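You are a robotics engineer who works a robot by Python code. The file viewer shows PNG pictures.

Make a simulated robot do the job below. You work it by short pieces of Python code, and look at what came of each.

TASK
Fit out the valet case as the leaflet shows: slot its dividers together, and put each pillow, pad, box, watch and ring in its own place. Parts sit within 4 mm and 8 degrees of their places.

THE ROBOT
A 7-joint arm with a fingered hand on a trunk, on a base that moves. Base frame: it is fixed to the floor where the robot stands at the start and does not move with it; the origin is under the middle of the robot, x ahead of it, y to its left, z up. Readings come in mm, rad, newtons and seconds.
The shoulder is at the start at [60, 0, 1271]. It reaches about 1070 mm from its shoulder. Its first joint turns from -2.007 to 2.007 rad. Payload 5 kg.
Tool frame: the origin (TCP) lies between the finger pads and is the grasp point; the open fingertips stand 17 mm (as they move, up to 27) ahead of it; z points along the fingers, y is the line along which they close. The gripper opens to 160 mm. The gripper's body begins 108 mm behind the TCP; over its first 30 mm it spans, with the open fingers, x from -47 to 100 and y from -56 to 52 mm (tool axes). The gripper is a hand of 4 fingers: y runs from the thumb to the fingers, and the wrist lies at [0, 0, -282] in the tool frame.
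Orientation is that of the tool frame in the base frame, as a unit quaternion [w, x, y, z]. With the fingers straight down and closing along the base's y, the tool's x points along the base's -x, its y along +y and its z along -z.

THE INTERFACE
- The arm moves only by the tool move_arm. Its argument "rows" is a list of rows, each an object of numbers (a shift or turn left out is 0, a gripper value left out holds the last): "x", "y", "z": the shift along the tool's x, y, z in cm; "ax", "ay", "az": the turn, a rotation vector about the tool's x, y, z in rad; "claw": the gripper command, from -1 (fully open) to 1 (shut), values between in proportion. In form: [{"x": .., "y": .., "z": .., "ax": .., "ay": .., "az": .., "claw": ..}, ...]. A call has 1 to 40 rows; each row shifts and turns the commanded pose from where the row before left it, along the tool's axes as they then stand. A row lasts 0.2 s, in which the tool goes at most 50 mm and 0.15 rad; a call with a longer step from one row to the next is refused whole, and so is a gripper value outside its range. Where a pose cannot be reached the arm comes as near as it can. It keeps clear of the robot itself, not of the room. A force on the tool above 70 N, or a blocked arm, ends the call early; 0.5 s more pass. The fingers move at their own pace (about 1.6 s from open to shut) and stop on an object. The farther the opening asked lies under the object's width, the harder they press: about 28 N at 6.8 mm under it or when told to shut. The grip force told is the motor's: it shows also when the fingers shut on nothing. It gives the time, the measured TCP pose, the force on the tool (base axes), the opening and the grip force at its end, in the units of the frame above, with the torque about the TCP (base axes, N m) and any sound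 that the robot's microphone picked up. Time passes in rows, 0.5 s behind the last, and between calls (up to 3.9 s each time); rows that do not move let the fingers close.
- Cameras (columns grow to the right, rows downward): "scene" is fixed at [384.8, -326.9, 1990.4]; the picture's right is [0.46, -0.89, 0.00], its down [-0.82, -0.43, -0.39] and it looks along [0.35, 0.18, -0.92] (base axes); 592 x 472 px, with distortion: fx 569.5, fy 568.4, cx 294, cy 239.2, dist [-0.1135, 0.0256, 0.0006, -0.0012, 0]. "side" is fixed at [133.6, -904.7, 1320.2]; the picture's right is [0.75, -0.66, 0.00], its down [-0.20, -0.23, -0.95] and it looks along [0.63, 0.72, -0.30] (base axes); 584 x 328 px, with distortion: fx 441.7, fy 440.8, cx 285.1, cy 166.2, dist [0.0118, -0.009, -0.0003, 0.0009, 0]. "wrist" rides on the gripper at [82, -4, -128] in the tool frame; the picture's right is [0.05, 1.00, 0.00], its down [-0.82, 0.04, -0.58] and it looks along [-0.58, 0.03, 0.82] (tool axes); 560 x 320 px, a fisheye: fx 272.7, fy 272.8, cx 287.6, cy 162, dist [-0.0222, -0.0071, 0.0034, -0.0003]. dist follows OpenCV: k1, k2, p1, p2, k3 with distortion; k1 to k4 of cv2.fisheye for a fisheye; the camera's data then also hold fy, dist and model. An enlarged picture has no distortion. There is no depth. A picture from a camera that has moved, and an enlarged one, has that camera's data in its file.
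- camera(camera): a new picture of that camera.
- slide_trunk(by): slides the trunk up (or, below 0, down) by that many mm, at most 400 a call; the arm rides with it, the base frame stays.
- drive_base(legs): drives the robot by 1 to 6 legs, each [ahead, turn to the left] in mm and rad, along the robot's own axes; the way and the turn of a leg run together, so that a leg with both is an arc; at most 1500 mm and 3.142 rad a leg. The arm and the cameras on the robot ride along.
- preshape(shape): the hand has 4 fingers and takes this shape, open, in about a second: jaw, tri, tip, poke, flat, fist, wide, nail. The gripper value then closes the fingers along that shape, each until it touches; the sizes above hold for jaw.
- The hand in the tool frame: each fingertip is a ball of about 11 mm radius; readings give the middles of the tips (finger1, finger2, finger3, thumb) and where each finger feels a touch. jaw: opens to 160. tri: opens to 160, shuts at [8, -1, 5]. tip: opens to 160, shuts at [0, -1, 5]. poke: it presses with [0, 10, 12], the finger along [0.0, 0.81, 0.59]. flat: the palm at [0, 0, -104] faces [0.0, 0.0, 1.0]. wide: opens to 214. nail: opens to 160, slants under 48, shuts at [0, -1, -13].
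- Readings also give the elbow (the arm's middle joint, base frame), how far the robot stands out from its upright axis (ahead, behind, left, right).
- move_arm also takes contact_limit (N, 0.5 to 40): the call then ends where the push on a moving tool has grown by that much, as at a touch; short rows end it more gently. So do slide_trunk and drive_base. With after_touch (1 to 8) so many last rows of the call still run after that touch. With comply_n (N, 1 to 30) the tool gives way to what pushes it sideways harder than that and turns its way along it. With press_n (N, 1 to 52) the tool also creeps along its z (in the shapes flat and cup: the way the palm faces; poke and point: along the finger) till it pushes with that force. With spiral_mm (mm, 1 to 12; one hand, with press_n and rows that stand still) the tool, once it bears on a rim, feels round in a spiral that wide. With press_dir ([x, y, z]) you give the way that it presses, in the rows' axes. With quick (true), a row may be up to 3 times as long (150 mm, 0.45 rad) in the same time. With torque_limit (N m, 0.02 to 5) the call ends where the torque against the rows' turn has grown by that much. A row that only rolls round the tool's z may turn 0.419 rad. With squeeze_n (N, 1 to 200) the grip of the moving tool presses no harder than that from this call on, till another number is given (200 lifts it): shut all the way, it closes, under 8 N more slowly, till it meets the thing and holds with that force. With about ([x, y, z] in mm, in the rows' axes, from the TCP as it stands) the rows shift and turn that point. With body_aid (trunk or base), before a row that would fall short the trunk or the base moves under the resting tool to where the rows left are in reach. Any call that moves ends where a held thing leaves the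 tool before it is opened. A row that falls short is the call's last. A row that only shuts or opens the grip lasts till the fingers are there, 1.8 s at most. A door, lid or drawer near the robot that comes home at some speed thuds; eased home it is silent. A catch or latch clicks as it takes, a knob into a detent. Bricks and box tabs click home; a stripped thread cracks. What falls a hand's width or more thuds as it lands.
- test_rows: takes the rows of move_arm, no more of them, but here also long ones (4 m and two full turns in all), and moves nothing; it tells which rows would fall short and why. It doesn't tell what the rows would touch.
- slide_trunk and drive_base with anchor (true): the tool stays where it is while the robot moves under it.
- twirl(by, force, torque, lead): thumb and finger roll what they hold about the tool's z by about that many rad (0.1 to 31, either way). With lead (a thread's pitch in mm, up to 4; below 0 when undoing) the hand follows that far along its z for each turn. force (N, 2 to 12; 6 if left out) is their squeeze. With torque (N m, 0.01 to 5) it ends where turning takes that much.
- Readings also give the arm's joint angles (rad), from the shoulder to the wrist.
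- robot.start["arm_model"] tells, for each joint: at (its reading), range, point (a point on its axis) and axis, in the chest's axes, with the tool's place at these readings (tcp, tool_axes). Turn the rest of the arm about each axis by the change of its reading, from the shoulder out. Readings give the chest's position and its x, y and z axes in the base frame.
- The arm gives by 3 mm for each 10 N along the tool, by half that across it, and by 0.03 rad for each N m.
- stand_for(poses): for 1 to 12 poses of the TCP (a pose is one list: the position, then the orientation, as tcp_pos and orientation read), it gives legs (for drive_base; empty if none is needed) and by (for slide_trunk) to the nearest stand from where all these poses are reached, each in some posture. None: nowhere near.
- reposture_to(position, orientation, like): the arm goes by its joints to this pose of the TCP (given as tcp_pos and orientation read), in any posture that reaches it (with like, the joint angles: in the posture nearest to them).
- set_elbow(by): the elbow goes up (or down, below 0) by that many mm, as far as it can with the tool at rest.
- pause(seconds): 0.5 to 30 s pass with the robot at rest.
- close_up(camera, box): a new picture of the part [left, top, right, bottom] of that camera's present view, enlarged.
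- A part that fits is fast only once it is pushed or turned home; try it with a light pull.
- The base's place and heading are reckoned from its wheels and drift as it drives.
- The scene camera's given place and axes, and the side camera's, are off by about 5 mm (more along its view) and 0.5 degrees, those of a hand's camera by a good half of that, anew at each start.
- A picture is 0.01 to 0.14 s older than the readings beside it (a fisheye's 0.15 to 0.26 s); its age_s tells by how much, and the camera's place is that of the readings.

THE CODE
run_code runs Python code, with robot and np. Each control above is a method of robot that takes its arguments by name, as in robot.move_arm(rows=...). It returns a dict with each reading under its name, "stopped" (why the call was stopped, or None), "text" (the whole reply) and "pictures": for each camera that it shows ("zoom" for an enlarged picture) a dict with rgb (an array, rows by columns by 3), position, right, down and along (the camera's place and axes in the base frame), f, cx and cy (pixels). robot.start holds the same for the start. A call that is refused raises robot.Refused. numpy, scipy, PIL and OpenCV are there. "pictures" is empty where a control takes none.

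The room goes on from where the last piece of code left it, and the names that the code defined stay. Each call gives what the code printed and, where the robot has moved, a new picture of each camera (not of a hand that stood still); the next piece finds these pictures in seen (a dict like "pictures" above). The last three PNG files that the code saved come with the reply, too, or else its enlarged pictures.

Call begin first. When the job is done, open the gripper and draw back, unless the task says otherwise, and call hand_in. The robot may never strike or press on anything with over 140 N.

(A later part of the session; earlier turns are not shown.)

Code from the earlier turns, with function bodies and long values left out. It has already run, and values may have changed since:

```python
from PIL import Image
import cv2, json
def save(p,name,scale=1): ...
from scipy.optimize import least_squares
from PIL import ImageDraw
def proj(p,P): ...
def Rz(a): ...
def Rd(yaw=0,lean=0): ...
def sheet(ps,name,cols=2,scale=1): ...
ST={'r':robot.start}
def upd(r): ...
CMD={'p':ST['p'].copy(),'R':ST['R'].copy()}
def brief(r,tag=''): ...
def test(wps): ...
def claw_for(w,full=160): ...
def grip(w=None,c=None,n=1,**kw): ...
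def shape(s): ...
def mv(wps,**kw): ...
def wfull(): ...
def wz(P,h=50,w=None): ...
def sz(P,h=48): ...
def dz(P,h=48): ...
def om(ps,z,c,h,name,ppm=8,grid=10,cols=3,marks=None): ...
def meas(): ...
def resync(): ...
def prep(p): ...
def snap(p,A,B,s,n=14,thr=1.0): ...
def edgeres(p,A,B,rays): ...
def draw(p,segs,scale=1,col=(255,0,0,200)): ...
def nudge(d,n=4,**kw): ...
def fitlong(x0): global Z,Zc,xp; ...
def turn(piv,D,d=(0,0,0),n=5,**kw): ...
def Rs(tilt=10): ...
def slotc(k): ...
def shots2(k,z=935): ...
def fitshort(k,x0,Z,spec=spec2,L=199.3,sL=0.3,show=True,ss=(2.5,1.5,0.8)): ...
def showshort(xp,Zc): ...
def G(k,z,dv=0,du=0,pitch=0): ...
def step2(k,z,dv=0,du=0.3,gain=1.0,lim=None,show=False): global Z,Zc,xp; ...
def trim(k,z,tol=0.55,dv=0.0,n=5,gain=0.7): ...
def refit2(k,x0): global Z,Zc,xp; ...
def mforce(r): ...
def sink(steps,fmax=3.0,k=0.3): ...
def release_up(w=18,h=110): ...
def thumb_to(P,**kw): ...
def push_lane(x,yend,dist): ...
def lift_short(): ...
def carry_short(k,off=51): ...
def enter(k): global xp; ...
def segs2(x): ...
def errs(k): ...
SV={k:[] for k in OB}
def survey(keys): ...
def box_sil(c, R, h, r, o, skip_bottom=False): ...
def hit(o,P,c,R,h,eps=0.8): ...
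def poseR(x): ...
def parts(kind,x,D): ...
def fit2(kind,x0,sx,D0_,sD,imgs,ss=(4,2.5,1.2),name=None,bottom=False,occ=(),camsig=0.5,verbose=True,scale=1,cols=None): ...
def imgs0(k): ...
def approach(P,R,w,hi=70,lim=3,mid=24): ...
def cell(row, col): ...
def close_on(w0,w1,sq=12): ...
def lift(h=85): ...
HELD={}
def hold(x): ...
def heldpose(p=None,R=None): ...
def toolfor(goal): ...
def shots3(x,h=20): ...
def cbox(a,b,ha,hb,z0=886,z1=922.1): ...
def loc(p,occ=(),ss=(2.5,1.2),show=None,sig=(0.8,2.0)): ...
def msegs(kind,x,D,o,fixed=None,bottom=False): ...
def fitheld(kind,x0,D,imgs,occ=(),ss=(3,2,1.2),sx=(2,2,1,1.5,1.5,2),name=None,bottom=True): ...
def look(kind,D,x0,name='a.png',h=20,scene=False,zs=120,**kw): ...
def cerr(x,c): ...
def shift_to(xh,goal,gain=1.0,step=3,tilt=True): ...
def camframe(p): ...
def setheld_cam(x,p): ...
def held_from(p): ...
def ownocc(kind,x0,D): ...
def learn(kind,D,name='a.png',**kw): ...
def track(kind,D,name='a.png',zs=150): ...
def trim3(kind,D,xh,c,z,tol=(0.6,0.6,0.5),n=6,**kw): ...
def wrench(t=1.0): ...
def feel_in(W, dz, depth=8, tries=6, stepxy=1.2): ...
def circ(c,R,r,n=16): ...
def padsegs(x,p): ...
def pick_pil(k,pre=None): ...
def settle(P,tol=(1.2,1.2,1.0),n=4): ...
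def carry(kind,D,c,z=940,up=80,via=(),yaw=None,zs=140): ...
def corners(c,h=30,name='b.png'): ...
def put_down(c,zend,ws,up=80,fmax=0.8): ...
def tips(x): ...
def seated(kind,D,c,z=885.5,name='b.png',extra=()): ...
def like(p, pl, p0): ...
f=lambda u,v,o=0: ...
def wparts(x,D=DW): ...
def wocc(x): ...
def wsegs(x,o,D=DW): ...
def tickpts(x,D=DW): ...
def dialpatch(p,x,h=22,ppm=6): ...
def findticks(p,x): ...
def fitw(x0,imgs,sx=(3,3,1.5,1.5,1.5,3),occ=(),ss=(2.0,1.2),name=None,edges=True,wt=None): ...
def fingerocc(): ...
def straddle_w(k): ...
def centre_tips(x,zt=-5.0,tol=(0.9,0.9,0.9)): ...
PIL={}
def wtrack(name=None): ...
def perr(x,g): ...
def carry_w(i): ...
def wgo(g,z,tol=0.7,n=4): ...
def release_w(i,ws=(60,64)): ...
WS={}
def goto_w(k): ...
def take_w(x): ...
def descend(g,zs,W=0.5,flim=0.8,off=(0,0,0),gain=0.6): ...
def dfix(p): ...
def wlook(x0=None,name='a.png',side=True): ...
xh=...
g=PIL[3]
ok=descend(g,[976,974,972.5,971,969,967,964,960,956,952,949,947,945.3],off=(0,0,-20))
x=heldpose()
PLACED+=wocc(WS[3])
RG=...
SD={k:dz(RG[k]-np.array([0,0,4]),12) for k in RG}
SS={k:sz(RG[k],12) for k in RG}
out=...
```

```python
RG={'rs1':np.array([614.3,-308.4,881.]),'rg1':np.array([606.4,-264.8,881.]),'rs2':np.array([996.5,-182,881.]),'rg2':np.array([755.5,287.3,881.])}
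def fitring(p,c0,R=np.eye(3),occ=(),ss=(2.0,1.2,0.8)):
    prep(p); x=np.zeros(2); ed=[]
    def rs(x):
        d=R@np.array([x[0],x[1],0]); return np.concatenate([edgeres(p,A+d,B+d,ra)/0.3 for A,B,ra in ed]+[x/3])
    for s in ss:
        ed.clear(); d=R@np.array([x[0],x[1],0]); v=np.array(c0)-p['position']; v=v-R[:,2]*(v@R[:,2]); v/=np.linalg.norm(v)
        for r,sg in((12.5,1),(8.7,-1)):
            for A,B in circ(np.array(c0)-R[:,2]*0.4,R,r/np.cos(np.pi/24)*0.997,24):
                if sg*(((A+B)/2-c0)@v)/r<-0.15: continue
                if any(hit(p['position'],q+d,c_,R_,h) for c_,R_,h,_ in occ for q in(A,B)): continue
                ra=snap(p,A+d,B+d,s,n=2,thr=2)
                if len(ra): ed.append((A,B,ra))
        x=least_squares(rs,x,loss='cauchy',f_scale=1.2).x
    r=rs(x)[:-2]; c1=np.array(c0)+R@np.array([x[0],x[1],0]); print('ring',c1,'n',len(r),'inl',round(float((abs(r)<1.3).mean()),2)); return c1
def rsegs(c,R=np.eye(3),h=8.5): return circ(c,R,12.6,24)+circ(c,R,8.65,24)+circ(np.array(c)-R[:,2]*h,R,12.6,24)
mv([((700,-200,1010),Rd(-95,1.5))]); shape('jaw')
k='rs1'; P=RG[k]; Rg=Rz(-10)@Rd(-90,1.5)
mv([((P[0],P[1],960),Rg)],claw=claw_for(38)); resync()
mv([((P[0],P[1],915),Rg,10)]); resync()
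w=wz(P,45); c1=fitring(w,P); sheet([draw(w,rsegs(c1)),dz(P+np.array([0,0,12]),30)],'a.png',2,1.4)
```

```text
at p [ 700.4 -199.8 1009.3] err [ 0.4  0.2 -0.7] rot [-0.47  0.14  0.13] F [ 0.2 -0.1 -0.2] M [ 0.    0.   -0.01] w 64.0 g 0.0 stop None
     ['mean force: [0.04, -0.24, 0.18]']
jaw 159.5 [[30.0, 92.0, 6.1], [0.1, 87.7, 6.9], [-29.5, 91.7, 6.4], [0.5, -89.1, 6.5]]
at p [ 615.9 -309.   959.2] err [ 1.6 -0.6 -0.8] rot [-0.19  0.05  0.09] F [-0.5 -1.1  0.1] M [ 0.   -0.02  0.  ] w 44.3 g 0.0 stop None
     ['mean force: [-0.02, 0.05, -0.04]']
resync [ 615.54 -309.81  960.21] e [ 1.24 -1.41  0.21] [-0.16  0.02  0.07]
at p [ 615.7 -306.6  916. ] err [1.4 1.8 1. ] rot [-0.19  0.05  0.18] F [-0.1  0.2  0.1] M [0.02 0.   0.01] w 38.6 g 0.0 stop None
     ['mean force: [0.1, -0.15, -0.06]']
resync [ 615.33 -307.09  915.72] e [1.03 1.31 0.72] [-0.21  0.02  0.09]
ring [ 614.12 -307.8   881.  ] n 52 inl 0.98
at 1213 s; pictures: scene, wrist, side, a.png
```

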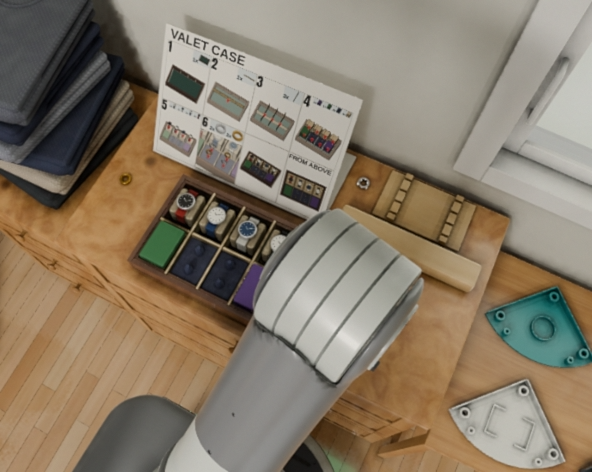

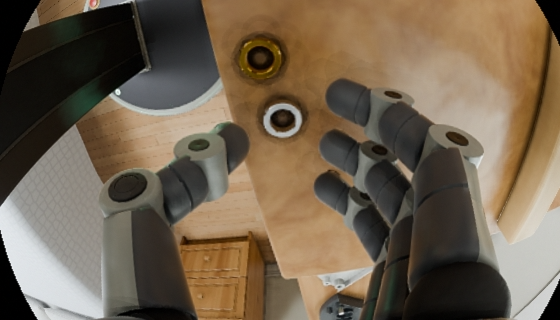

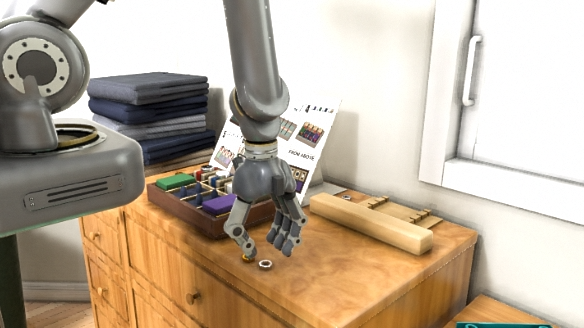

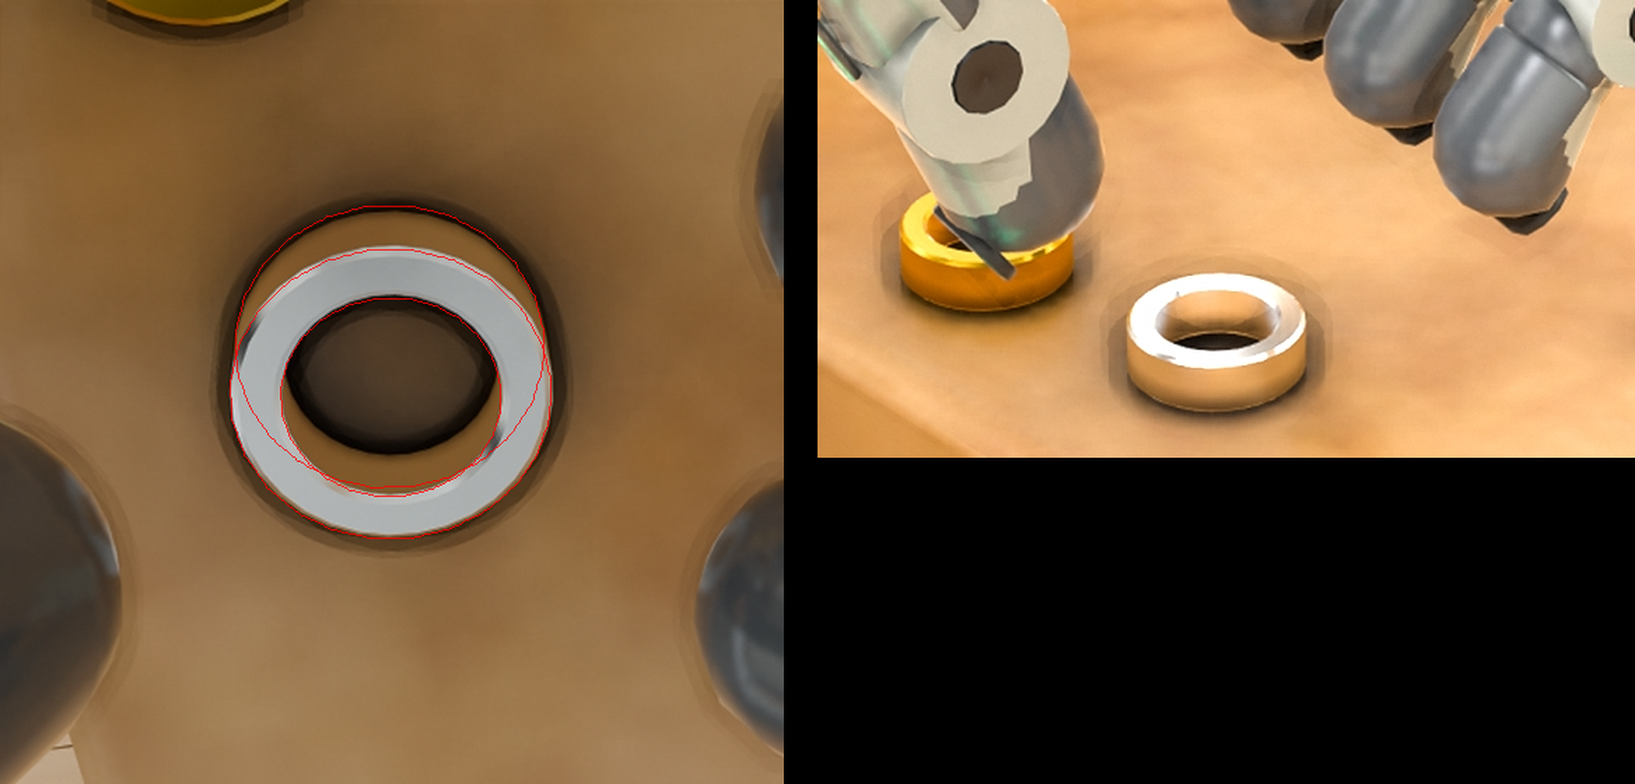

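```python
def tipmid():
    F=ST['r']['fingertips']; return np.array([0,(F[1][1]+F[3][1])/2,(F[1][2]+F[3][2])/2])
def down_to_table(P,zs=(897,889,886.5,885.5,884.7,884,883.3)):
    HELD['t']=np.array([0,-1.0,5.0]); HELD['R']=ST['mR'].T
    return descend(P,zs,W=0,flim=0.6)
P=(P+c1)/2; ok=down_to_table(P); print(ok,ST['mp'],ST['r'].get('touch'),ST['r']['fingertips'])
w=wz(P,55); c1=fitring(w,P); sheet([draw(w,rsegs(c1)),dz(P+np.array([0,0,4]),22)],'a.png',2,1.4)
```

```text
z 896.8 e [-2.7  0.8] F [-0.1 -0.   0.1]
z 890.1 e [-0.8  0.2] F [ 0.2 -0.  -0.1]
z 885.7 e [-0.7  0.4] F [-0.1  0.1  0.1]
z 885.1 e [-1.  -0.4] F [0.2 0.2 0.1]
z 884.6 e [ 0.8 -1.2] F [-0.2 -0.1  0. ]
z 885.4 e [1.1 0.6] F [-0.   0.4  0.1]
z 884.0 e [-0.7 -0.1] F [-0.2 -0.3  6.2]
[None, None, None, [2.5, -34.6, 18.2]]
False [ 614.45 -308.31  888.98] [None, None, None, [2.5, -34.6, 18.2]] [[30.0, 29.9, 5.4], [-0.3, 30.6, 5.9], [-30.0, 30.8, 6.6], [0.0, -30.9, 3.6]]
ring [ 614.16 -308.56  881.  ] n 51 inl 1.0
at 1225 s; pictures: scene, wrist, side, a.png
```

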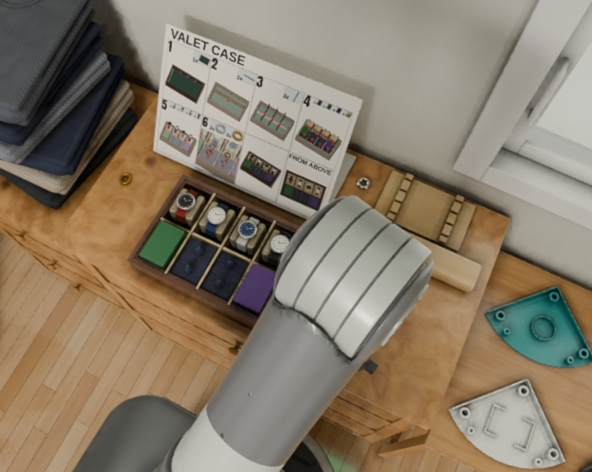

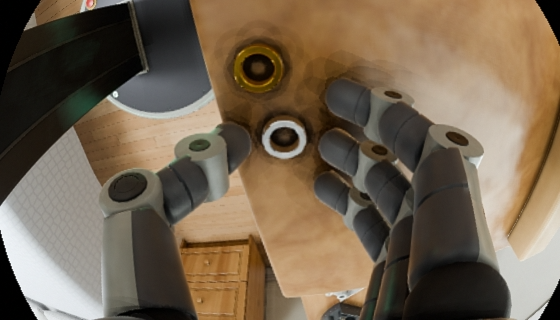

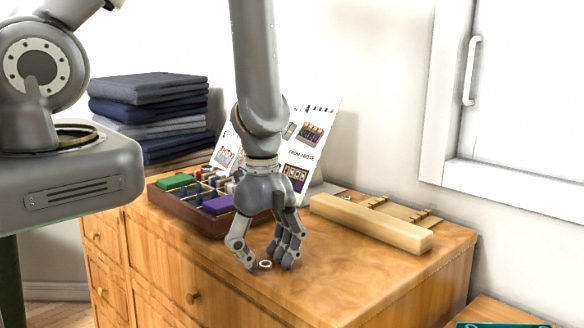

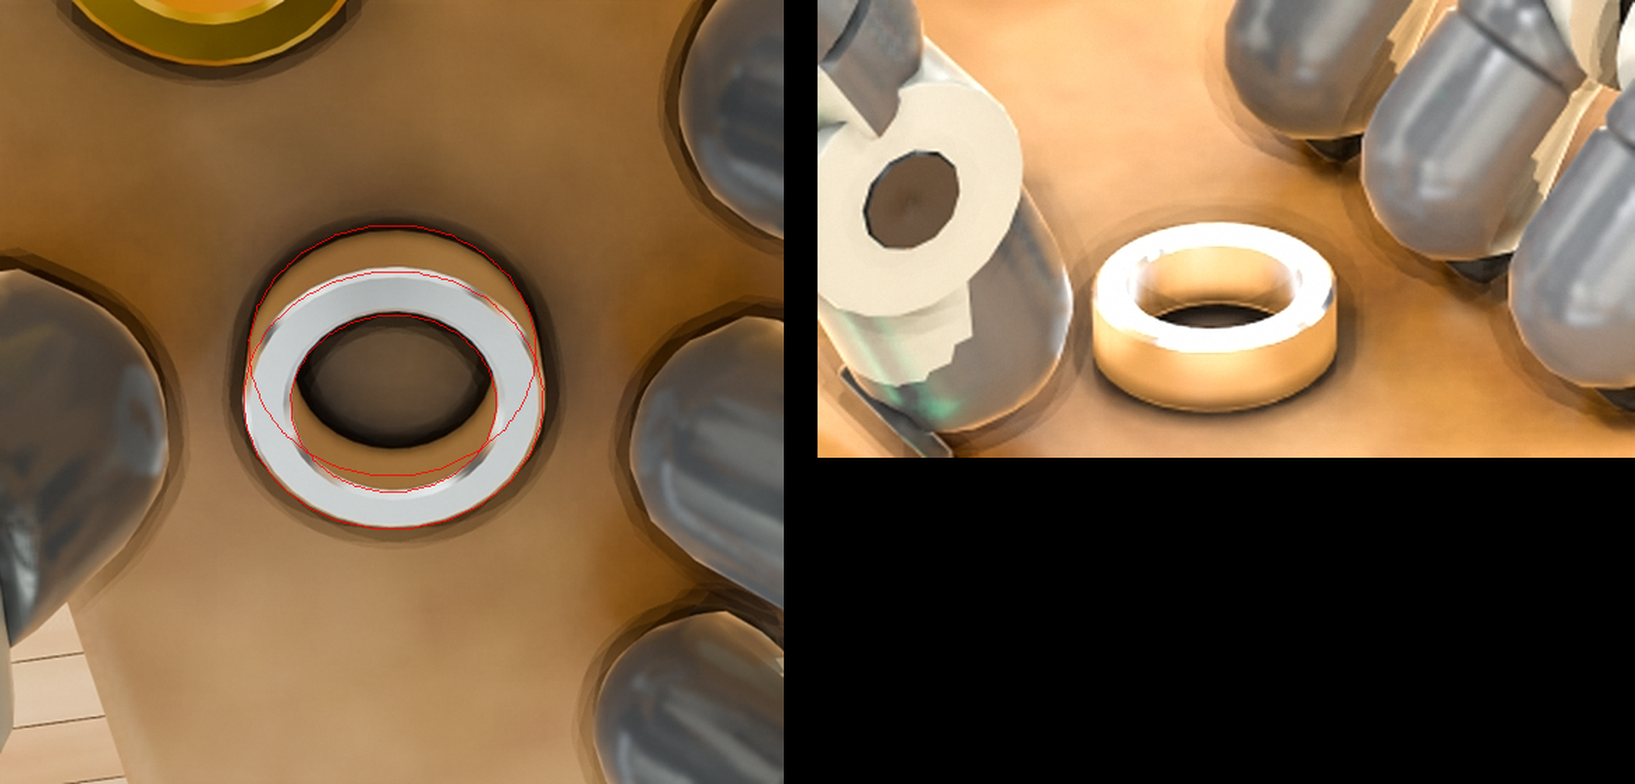

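```python
p0=CMD['p'].copy(); mv([(p0+np.array([0,0,10]),None,4),(p0+np.array([15,0,75]),None,20)])
shape('nail'); r=grip(36,n=4); print(r['fingertips']); meas()
sheet([wfull(),dz(ST['mp']+np.array([45,0,20]),60)],'a.png',2,1.5)
```

```text
at p [ 629.7 -307.5  962.3] err [-2.43  0.49 -0.05] rot [ 0.09 -0.06 -0.07] F [ 0.5 -0.7  0.2] M [ 0.    0.01 -0.03] w 37.7 g 0.0 stop None
     ['mean force: [-0.04, 0.12, 0.07]']
nail 159.4 [[29.9, 122.5, -12.0], [-0.2, 88.6, 8.3], [-30.2, 122.2, -11.8], [0.4, -88.4, 5.4]]
grip p [ 629.7 -307.5  962.3] err [-2.43  0.49 -0.05] rot [ 0.09 -0.06 -0.07] F [0.5 0.1 0.2] M [-0.01 -0.01  0.03] w 35.9 g 0.0 stop None
     ['mean force: [0.02, 0.09, -0.04]', "joints allow a turn about the tool's z of: [4.538, -3.84]"]
[[30.4, 122.8, -13.0], [0.1, 27.4, -12.3], [-30.5, 122.0, -12.7], [-0.4, -30.9, -13.7]]
at 1232 s; pictures: scene, wrist, side, a.png
```

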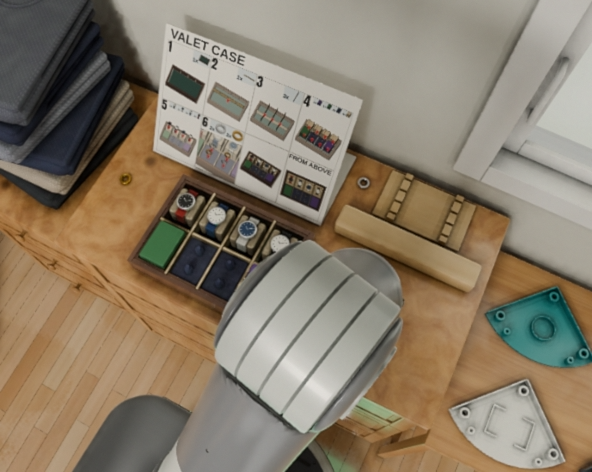

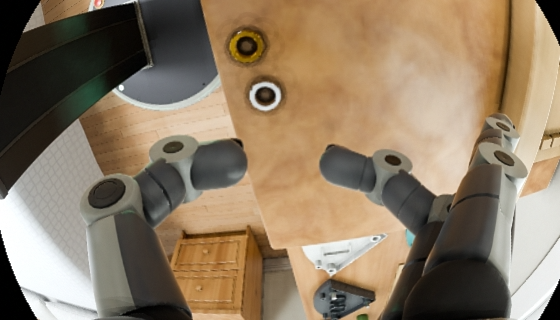

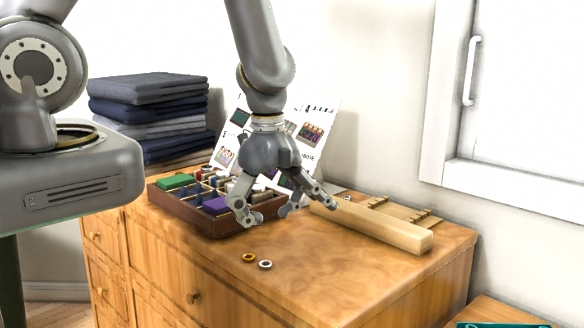

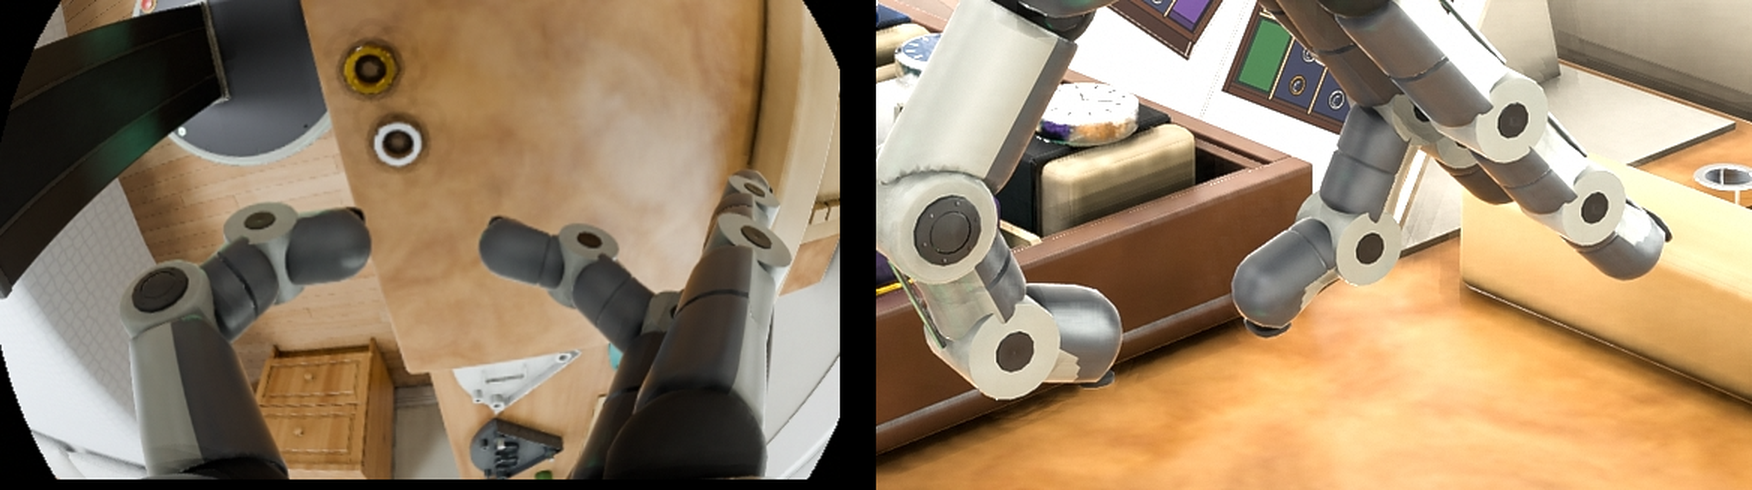

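```python
Rg=Rz(45)@Rd(-90,1.0); TM=np.array([0,-1.6,-12.9])
def tool_at(P,R,z): return np.array([P[0],P[1],z])-R@TM
mv([(tool_at(P,Rg,940),Rg)]); resync()
mv([(tool_at(P,Rg,905),Rg,10)]); resync()
HELD['t']=TM.copy(); HELD['R']=ST['mR'].T
ok=descend(P,(896,890,887.5,886.3),W=0,flim=0.6); print(ok,ST['mp'],ST['r'].get('touch'),ST['r']['fingertips'])
w=wz(P,60); c1=fitring(w,P); sheet([draw(w,rsegs(c1)),dz(P+np.array([10,10,4]),34)],'a.png',2,1.4)
```

```text
at p [ 612.2 -306.5  927.8] err [-3.3   0.31  0.67] rot [ 0.05  0.14 -0.03] F [0.1 0.3 0.2] M [ 0.   -0.02 -0.02] w 35.9 g 0.0 stop None
     ['mean force: [0.11, -0.01, 0.07]']
resync [ 612.57 -307.07  927.3 ] e [-2.93 -0.27  0.17] [0.09 0.14 0.03]
at p [ 617.8 -305.9  892. ] err [ 2.3   0.91 -0.13] rot [-0.01  0.29  0.08] F [-0.1 -0.5 -0.2] M [0.01 0.   0.01] w 35.9 g 0.1 stop None
     ['mean force: [0.13, 0.01, -0.18]']
resync [ 616.95 -306.15  891.75] e [ 1.45  0.65 -0.38] [0.08 0.24 0.01]
z 895.6 e [0.1 0.7] F [-0.1  0.1 -0.1]
z 890.8 e [-0.5 -0.1] F [-0.1  0.   0.1]
z 887.5 e [0.2 0.3] F [-0.   0.2 -0.1]
z 886.6 e [ 0.8 -1. ] F [0.2 0.1 0.1]
True [ 616.23 -307.77  873.76] None [[30.4, 122.8, -13.0], [0.1, 27.4, -12.3], [-30.5, 122.0, -12.7], [-0.4, -30.9, -13.7]]
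ring [ 614.7  -308.14  881.  ] n 52 inl 0.92
at 1244 s; pictures: scene, wrist, side, a.png
```

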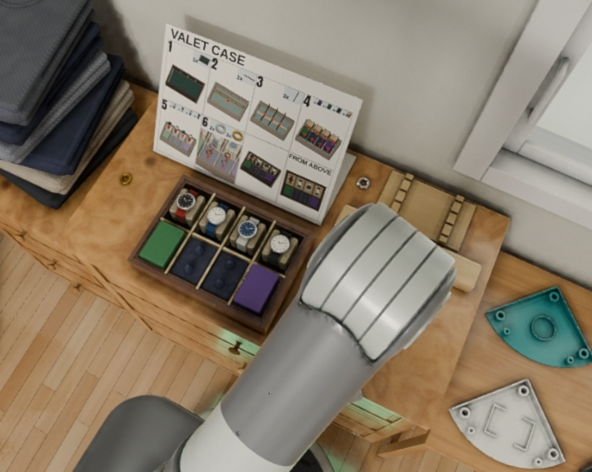

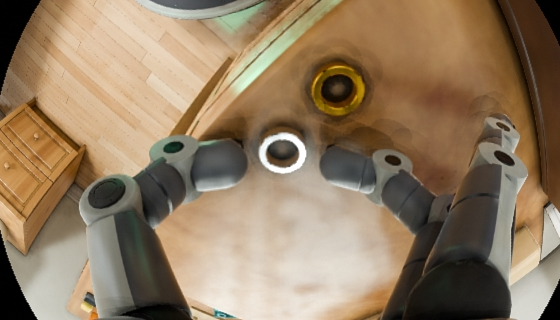

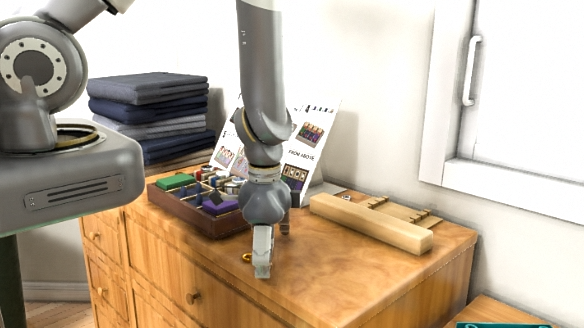

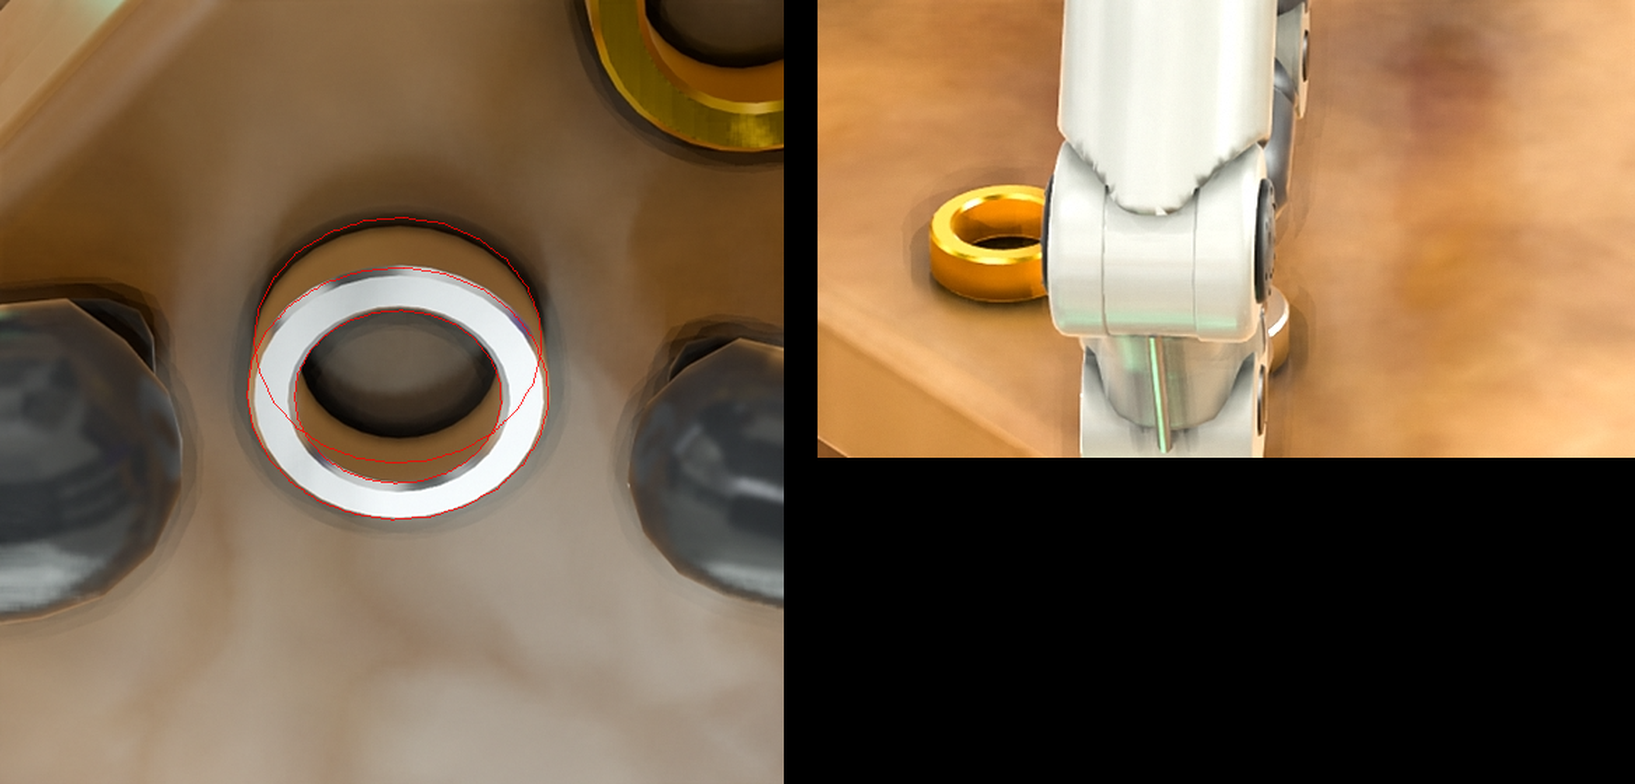

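```python
def press_shut(c=1.0,sq=5):
    r=upd(robot.move_arm(rows=[{'x':0}]*6,press_n=3)); brief(r,'press'); print(r['fingertips'])
    r=upd(robot.move_arm(rows=[{'claw':c}]+[{'x':0}]*5,press_n=3,squeeze_n=sq)); brief(r,'shut'); print(r['fingertips'])
    return r
r=press_shut(); print(r['text'][:600]); meas()
w=wz(P,60); sheet([w,wfull()],'a.png',2,1.4)
```

```text
press p [ 614.3 -307.2  869.2] err [-1.83 -0.12 -3.8 ] rot [-0.09  0.05  0.07] F [-0.6 -0.7  0.5] M [ 0.01  0.03 -0.03] w 35.9 g 0.0 stop None
     ['mean force: [0.07, -0.11, 0.2]', 'touch: [-, -, -, [-0.1, -31.1, -1.0]]', "joints allow a turn about the tool's z of: [5.585, -3.316]"]
[[30.4, 122.8, -13.0], [0.1, 27.4, -12.3], [-30.5, 122.0, -12.7], [-0.4, -30.9, -13.7]]
shut p [ 616.5 -307.9  870.7] err [ 0.37 -0.82 -2.3 ] rot [ 0.71 -1.02  0.18] F [1.3 2.6 7.1] M [ 0.44 -0.49  0.06] w 17.6 g 4.9 stop None
     ['mean force: [0.88, 1.51, 5.72]', 'touch: [[29.8, 107.9, 5.8], [-0.8, 9.7, -4.5], [-30.1, 108.2, 5.7], [-1.0, -15.0, -5.3]]', "joints allow a turn about the tool's z of: [5.585, -3.316]"]
[[29.0, 109.0, -3.1], [-0.4, 16.4, -11.4], [-30.3, 108.6, -3.7], [-0.7, -23.6, -14.3]]
clock: 1247.9
tcp_pos: [616.5, -307.9, 870.7]
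orientation: [0.007, 0.381, 0.924, 0.017]
wrist_force: [1.3, 2.6, 7.1]
mean force: [0.88, 1.51, 5.72]
moment: [0.44, -0.49, 0.06]
width: 17.6
grasp_force: 4.9
shape: nail
fingertips: [[29.0, 109.0, -3.1], [-0.4, 16.4, -11.4], [-30.3, 108.6, -3.7], [-0.7, -23.6, -14.3]]
touch: [[29.8, 107.9, 5.8], [-0.8, 9.7, -4.5], [-30.1, 108.2, 5.7], [-1.0, -15.0, -5.3]]
joint angles: [0.276, 0.684, 0.068, 2.421, -0.583, 0.026, -0.457]
elbow: [554.5, -316.7, 1545.9]
joints allow a turn about the tool's z of: [5.585, -3.316]
trunk travel left (down, up): [-878.0,
at 1248 s; pictures: scene, wrist, side, a.png
```

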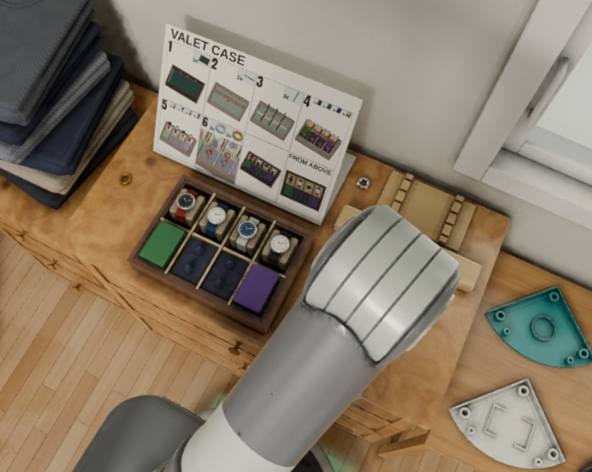

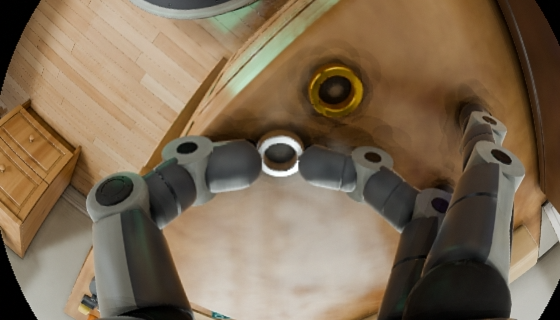

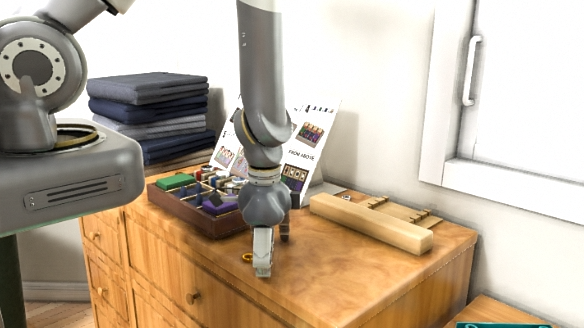

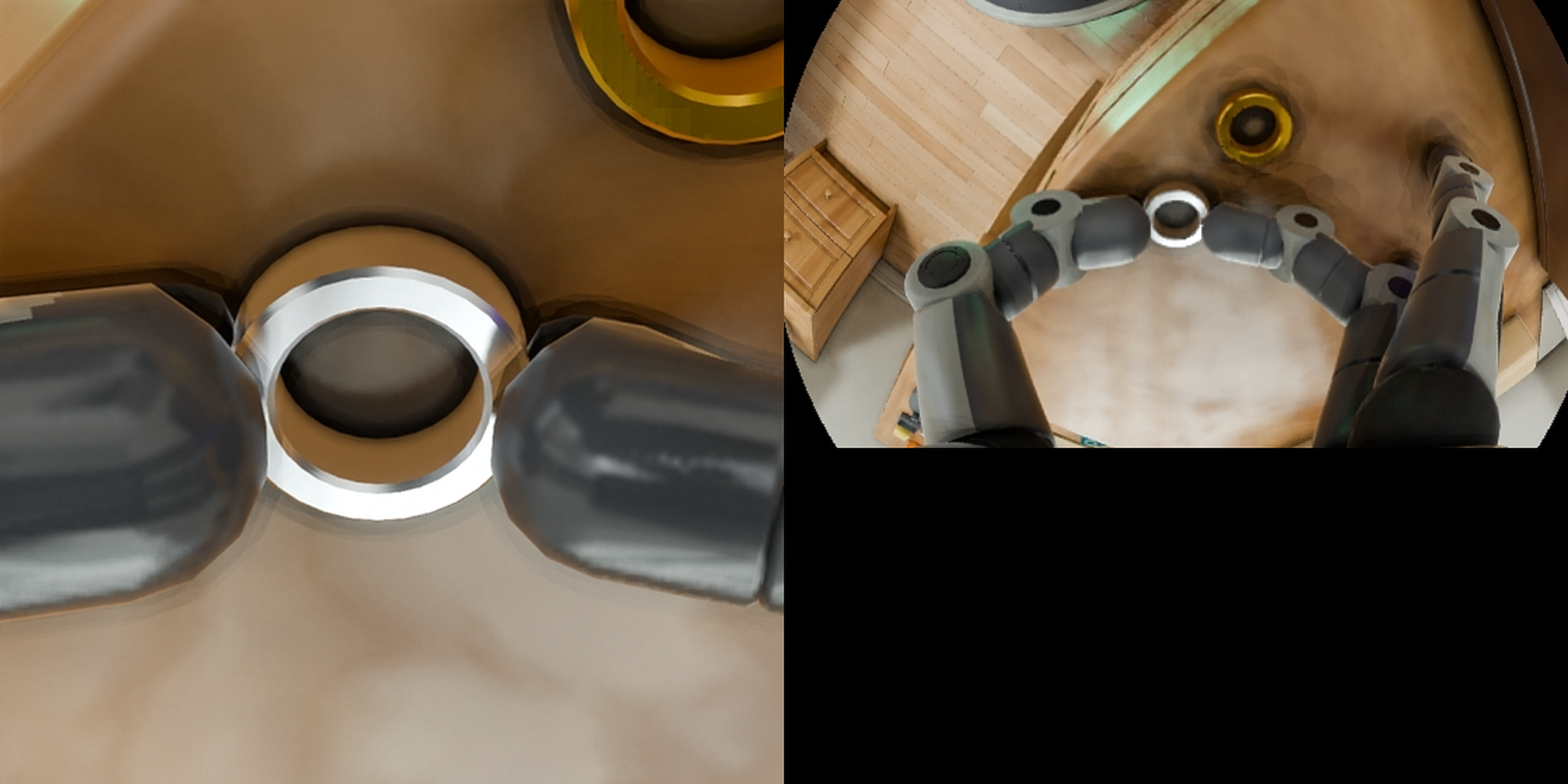

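```python
resync(); p0=CMD['p'].copy()
r=mv([(p0+np.array([0,0,24]),None,8)]); print(r['fingertips'],r['grasp_force']); meas()
Q=ST['mp']+ST['mR']@np.array([0,-2,-5])
sheet([wz(Q,60),wfull()],'a.png',2,1.4)
```

```text
resync [ 616.47 -308.14  871.05] e [ 0.33 -1.06 -1.95] [ 0.67 -0.99  0.19]
at p [ 615.  -305.3  895.7] err [-1.47  2.84  0.65] rot [-0.72  0.54 -0.49] F [ 0.2  0.5 -0.6] M [-0.05 -0.01  0.01] w 16.1 g 5.1 stop None
     ['mean force: [-0.26, -0.08, 0.17]', 'touch: [-, [-0.1, 9.7, -3.2], -, [-1.0, -15.3, -2.9]]']
[[30.1, 99.8, 2.4], [-0.4, 16.4, -11.4], [-29.8, 100.2, 1.8], [0.0, -22.7, -13.8]] 5.1
at 1250 s; pictures: scene, wrist, side, a.png
```

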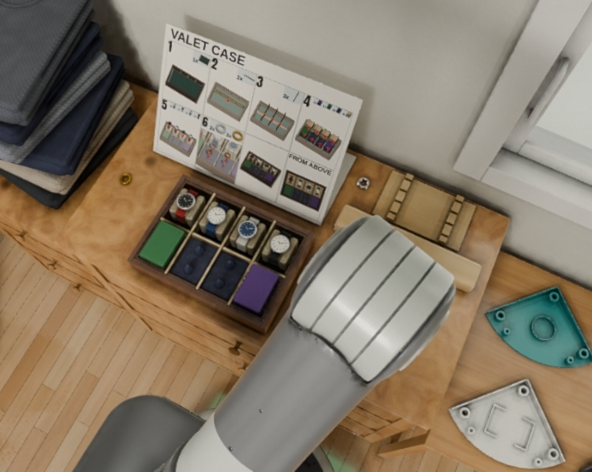

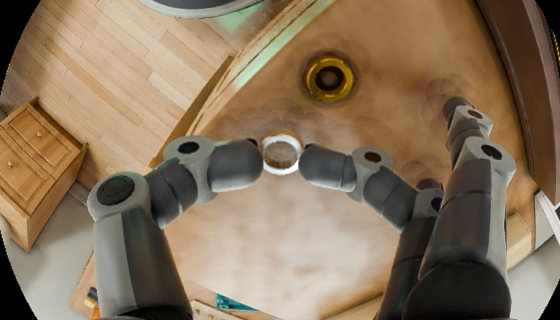

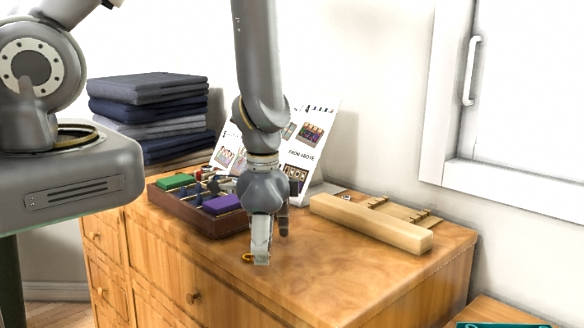

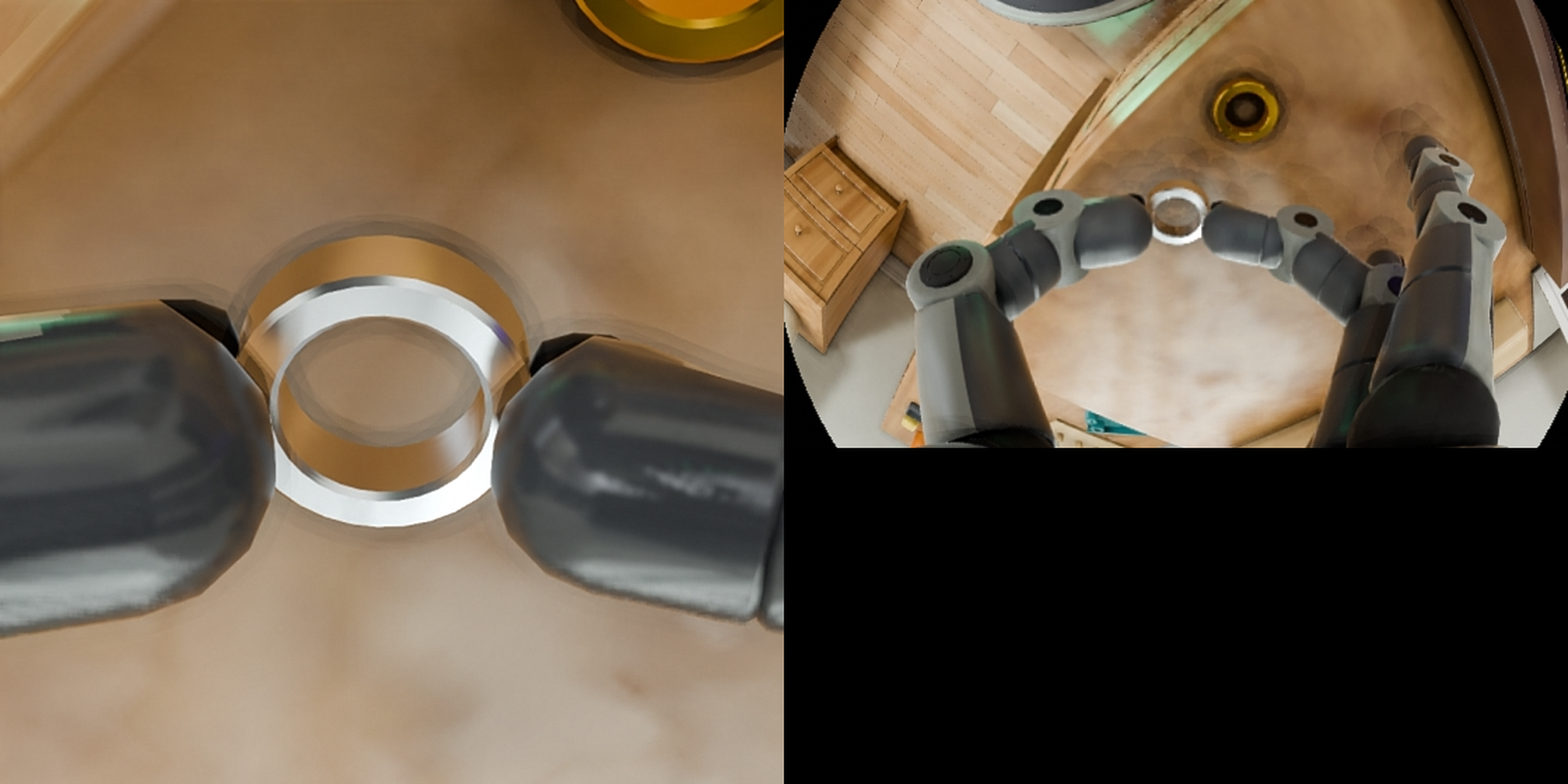

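```python
Rg=Rz(141)@Rd(-90,1.0); print(test([((640,-300,920),Rz(90)@Rd(-90,1)),((640,-300,920),Rg),((640,-35,990),Rz(180)@Rd(-90,1)),((640,-35,990),Rz(215)@Rd(-90,1))])[:500])
mv([((625,-303,920),None,15),((640,-300,920),Rg,15)],astep=0.08); meas()
tp,tR=ST['mp'],ST['mR']
def plane_view(p,h=(-85,125),v=(-110,25),ppm=7,name=None):
    ys=np.arange(h[1],h[0],-1/ppm); zs=np.arange(v[0],v[1],1/ppm); Y,Zz=np.meshgrid(ys,zs)
    P=ST['mp']+np.stack([np.zeros(Y.size),Y.ravel(),Zz.ravel()],1)@ST['mR'].T; uv=proj(p,P).astype(np.float32)
    im=Image.fromarray(cv2.remap(np.asarray(p['rgb']).astype(np.uint8),uv[:,0].reshape(Y.shape),uv[:,1].reshape(Y.shape),cv2.INTER_CUBIC)); d=ImageDraw.Draw(im,'RGBA')
    for y in range(-80,h[1],10): u=(h[1]-y)*ppm; d.line([(u,0),(u,im.height)],fill=(0,200,255,70)); d.text((u+2,2),str(y),fill=(255,0,0,255))
    for z in range(v[0],v[1],10): u=(z-v[0])*ppm; d.line([(0,u),(im.width,u)],fill=(0,200,255,70)); d.text((2,u+2),str(z),fill=(255,0,0,255))
    im.save(name)
plane_view(dz(tp+tR@np.array([0,20,-40]),66),name='a.png'); print(ST['r']['fingertips'],ST['r'].get('touch'))
save(dz(tp+tR@np.array([0,-2,-5]),14),'b.png',2)
```

```text
every row is in reach
fingertips at the last pose, as now bent (base frame): [[577.0, -115.0, 986.0], [628.0, -42.0, 997.0], [543.0, -65.0, 986.0], [661.0, -20.0, 998.0]]
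 p [ 628.  -300.5  919.1] err [-12.   -0.5  -0.9] rot [ -0.12   0.12 -81.02] F [ 0.7  0.  -0.1] M [0.   0.01 0.02] w 3.8 g 0.1 stop stopped in row 7: the held thing left the tool; the commanded pose is now the measured one
     ["joints allow a turn about the tool's z of: [5.76, -2.793]", 'stopped in row 7: the held thing left the tool; the commanded pose is now the measured one']
[[30.1, 123.3, -14.0], [0.5, 10.0, -11.7], [-30.2, 123.8, -13.7], [0.4, -15.4, -13.8]] None
at 1252 s; pictures: scene, wrist, side, a.png, b.png
```

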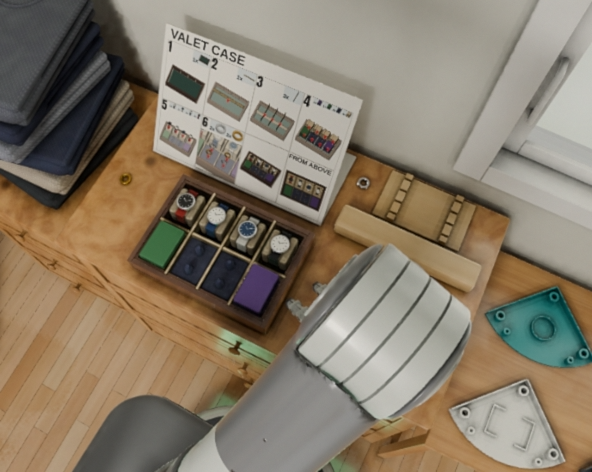

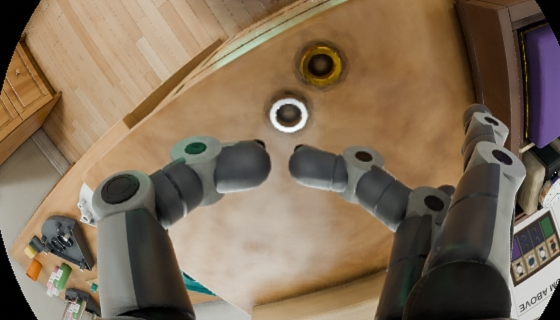

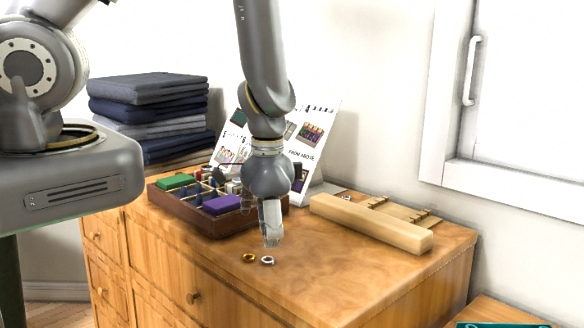

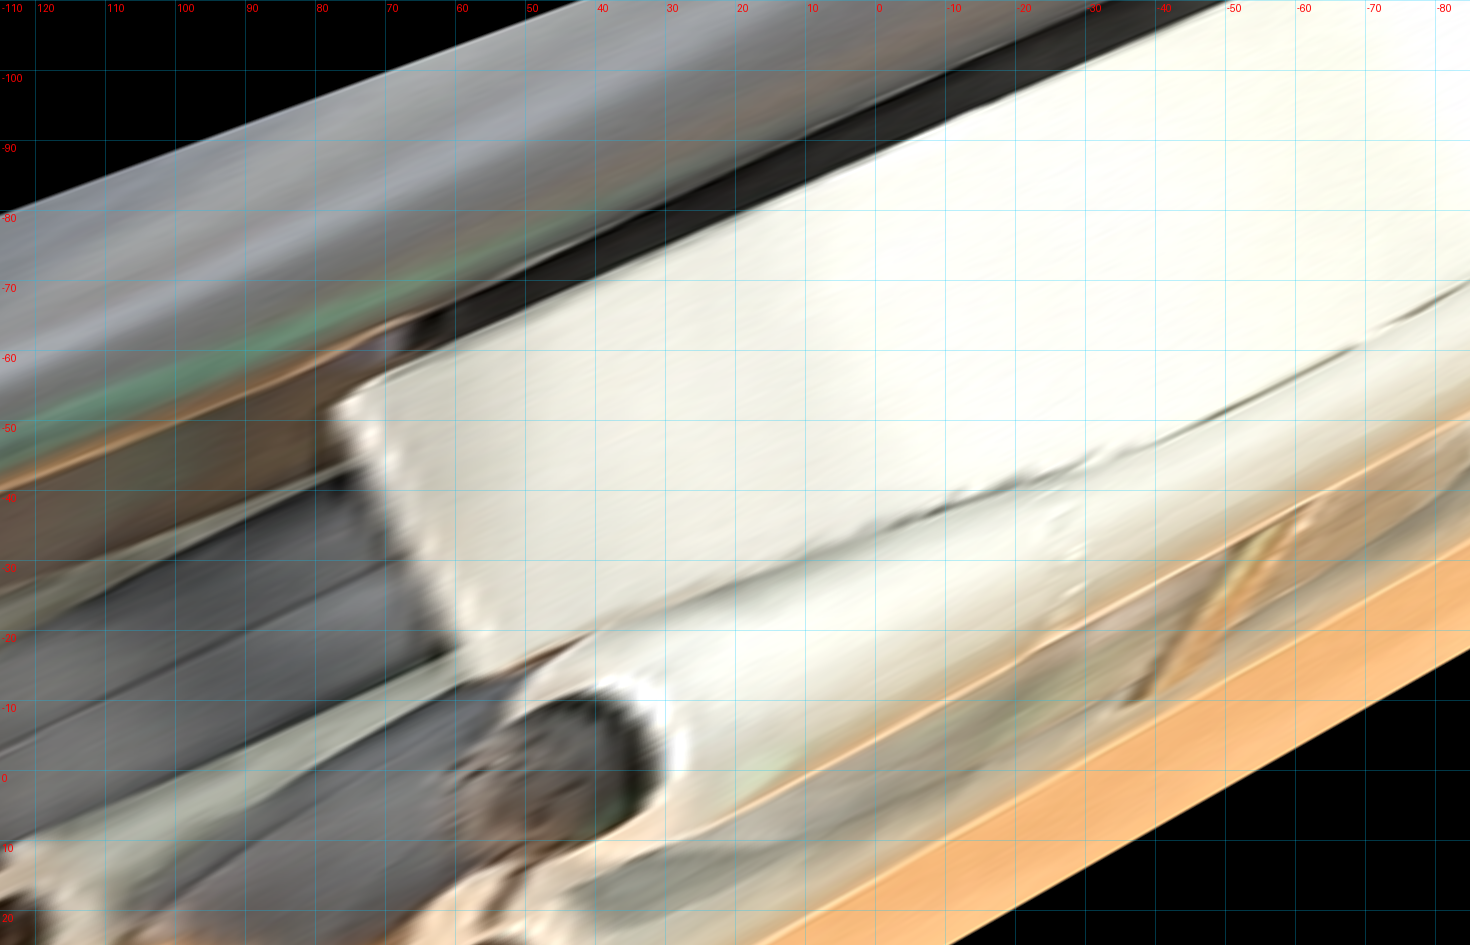

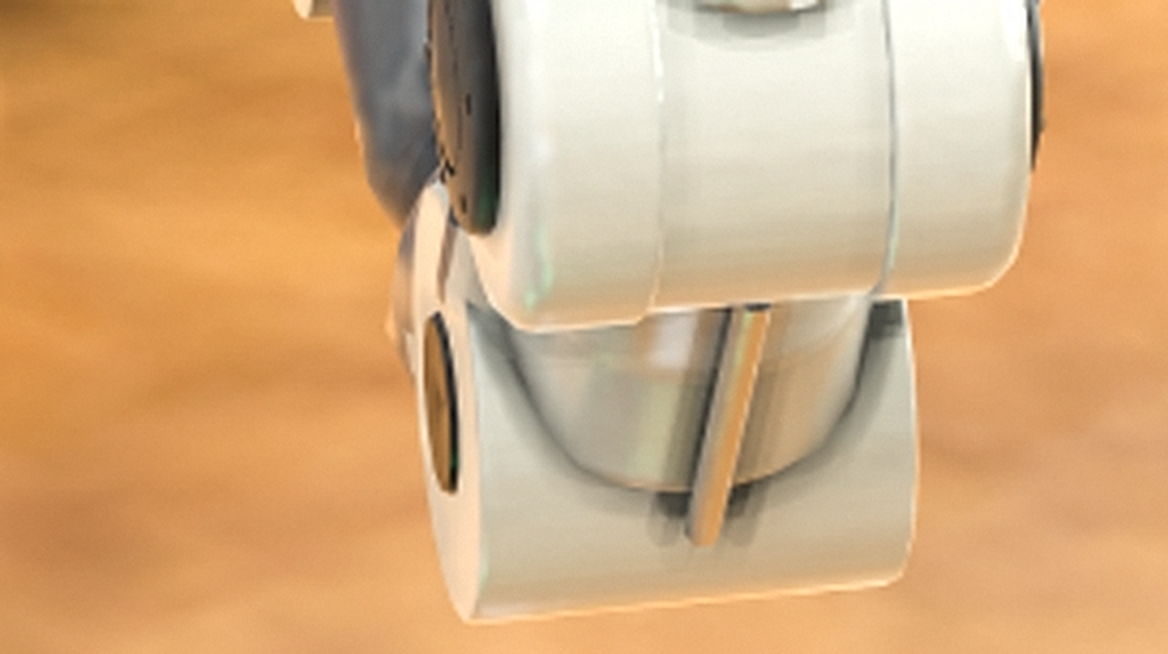

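```python
r=grip(24,n=3); Rg=Rz(141)@Rd(-90,1.5)
mv([((630,-303,935),None,15),((640,-300,935),Rg,15)]); resync()
tp,tR=ST['mp'],ST['mR']
plane_view(dz(tp+tR@np.array([0,20,-40]),72),h=(-85,140),name='a.png'); print(ST['r']['fingertips'])
w=wz((615,-290,880),70); om([w],880,(615,-290),45,'b.png',ppm=8,grid=5,cols=1);
```

```text
grip p [ 628.  -300.5  919.1] err [0. 0. 0.] rot [0. 0. 0.] F [0.6 0.3 0.1] M [-0.05 -0.01  0.  ] w 23.0 g 0.1 stop None
     ['mean force: [-0.05, 0.01, -0.32]', "joints allow a turn about the tool's z of: [5.76, -2.793]"]
at p [ 639.  -300.6  936.5] err [-1.  -0.6  1.5] rot [-0.16  0.1  -0.33] F [ 0.9  0.5 -0.1] M [0.05 0.02 0.01] w 23.0 g 0.1 stop None
     ['mean force: [0.07, -0.04, -0.07]']
resync [ 639.29 -300.87  936.15] e [-0.71 -0.87  1.15] [-0.14  0.08 -0.32]
[[29.7, 123.9, -14.8], [0.0, 22.9, -11.1], [-29.8, 125.5, -14.6], [0.0, -25.1, -14.2]]
at 1257 s; pictures: scene, wrist, side, a.png, b.png
```

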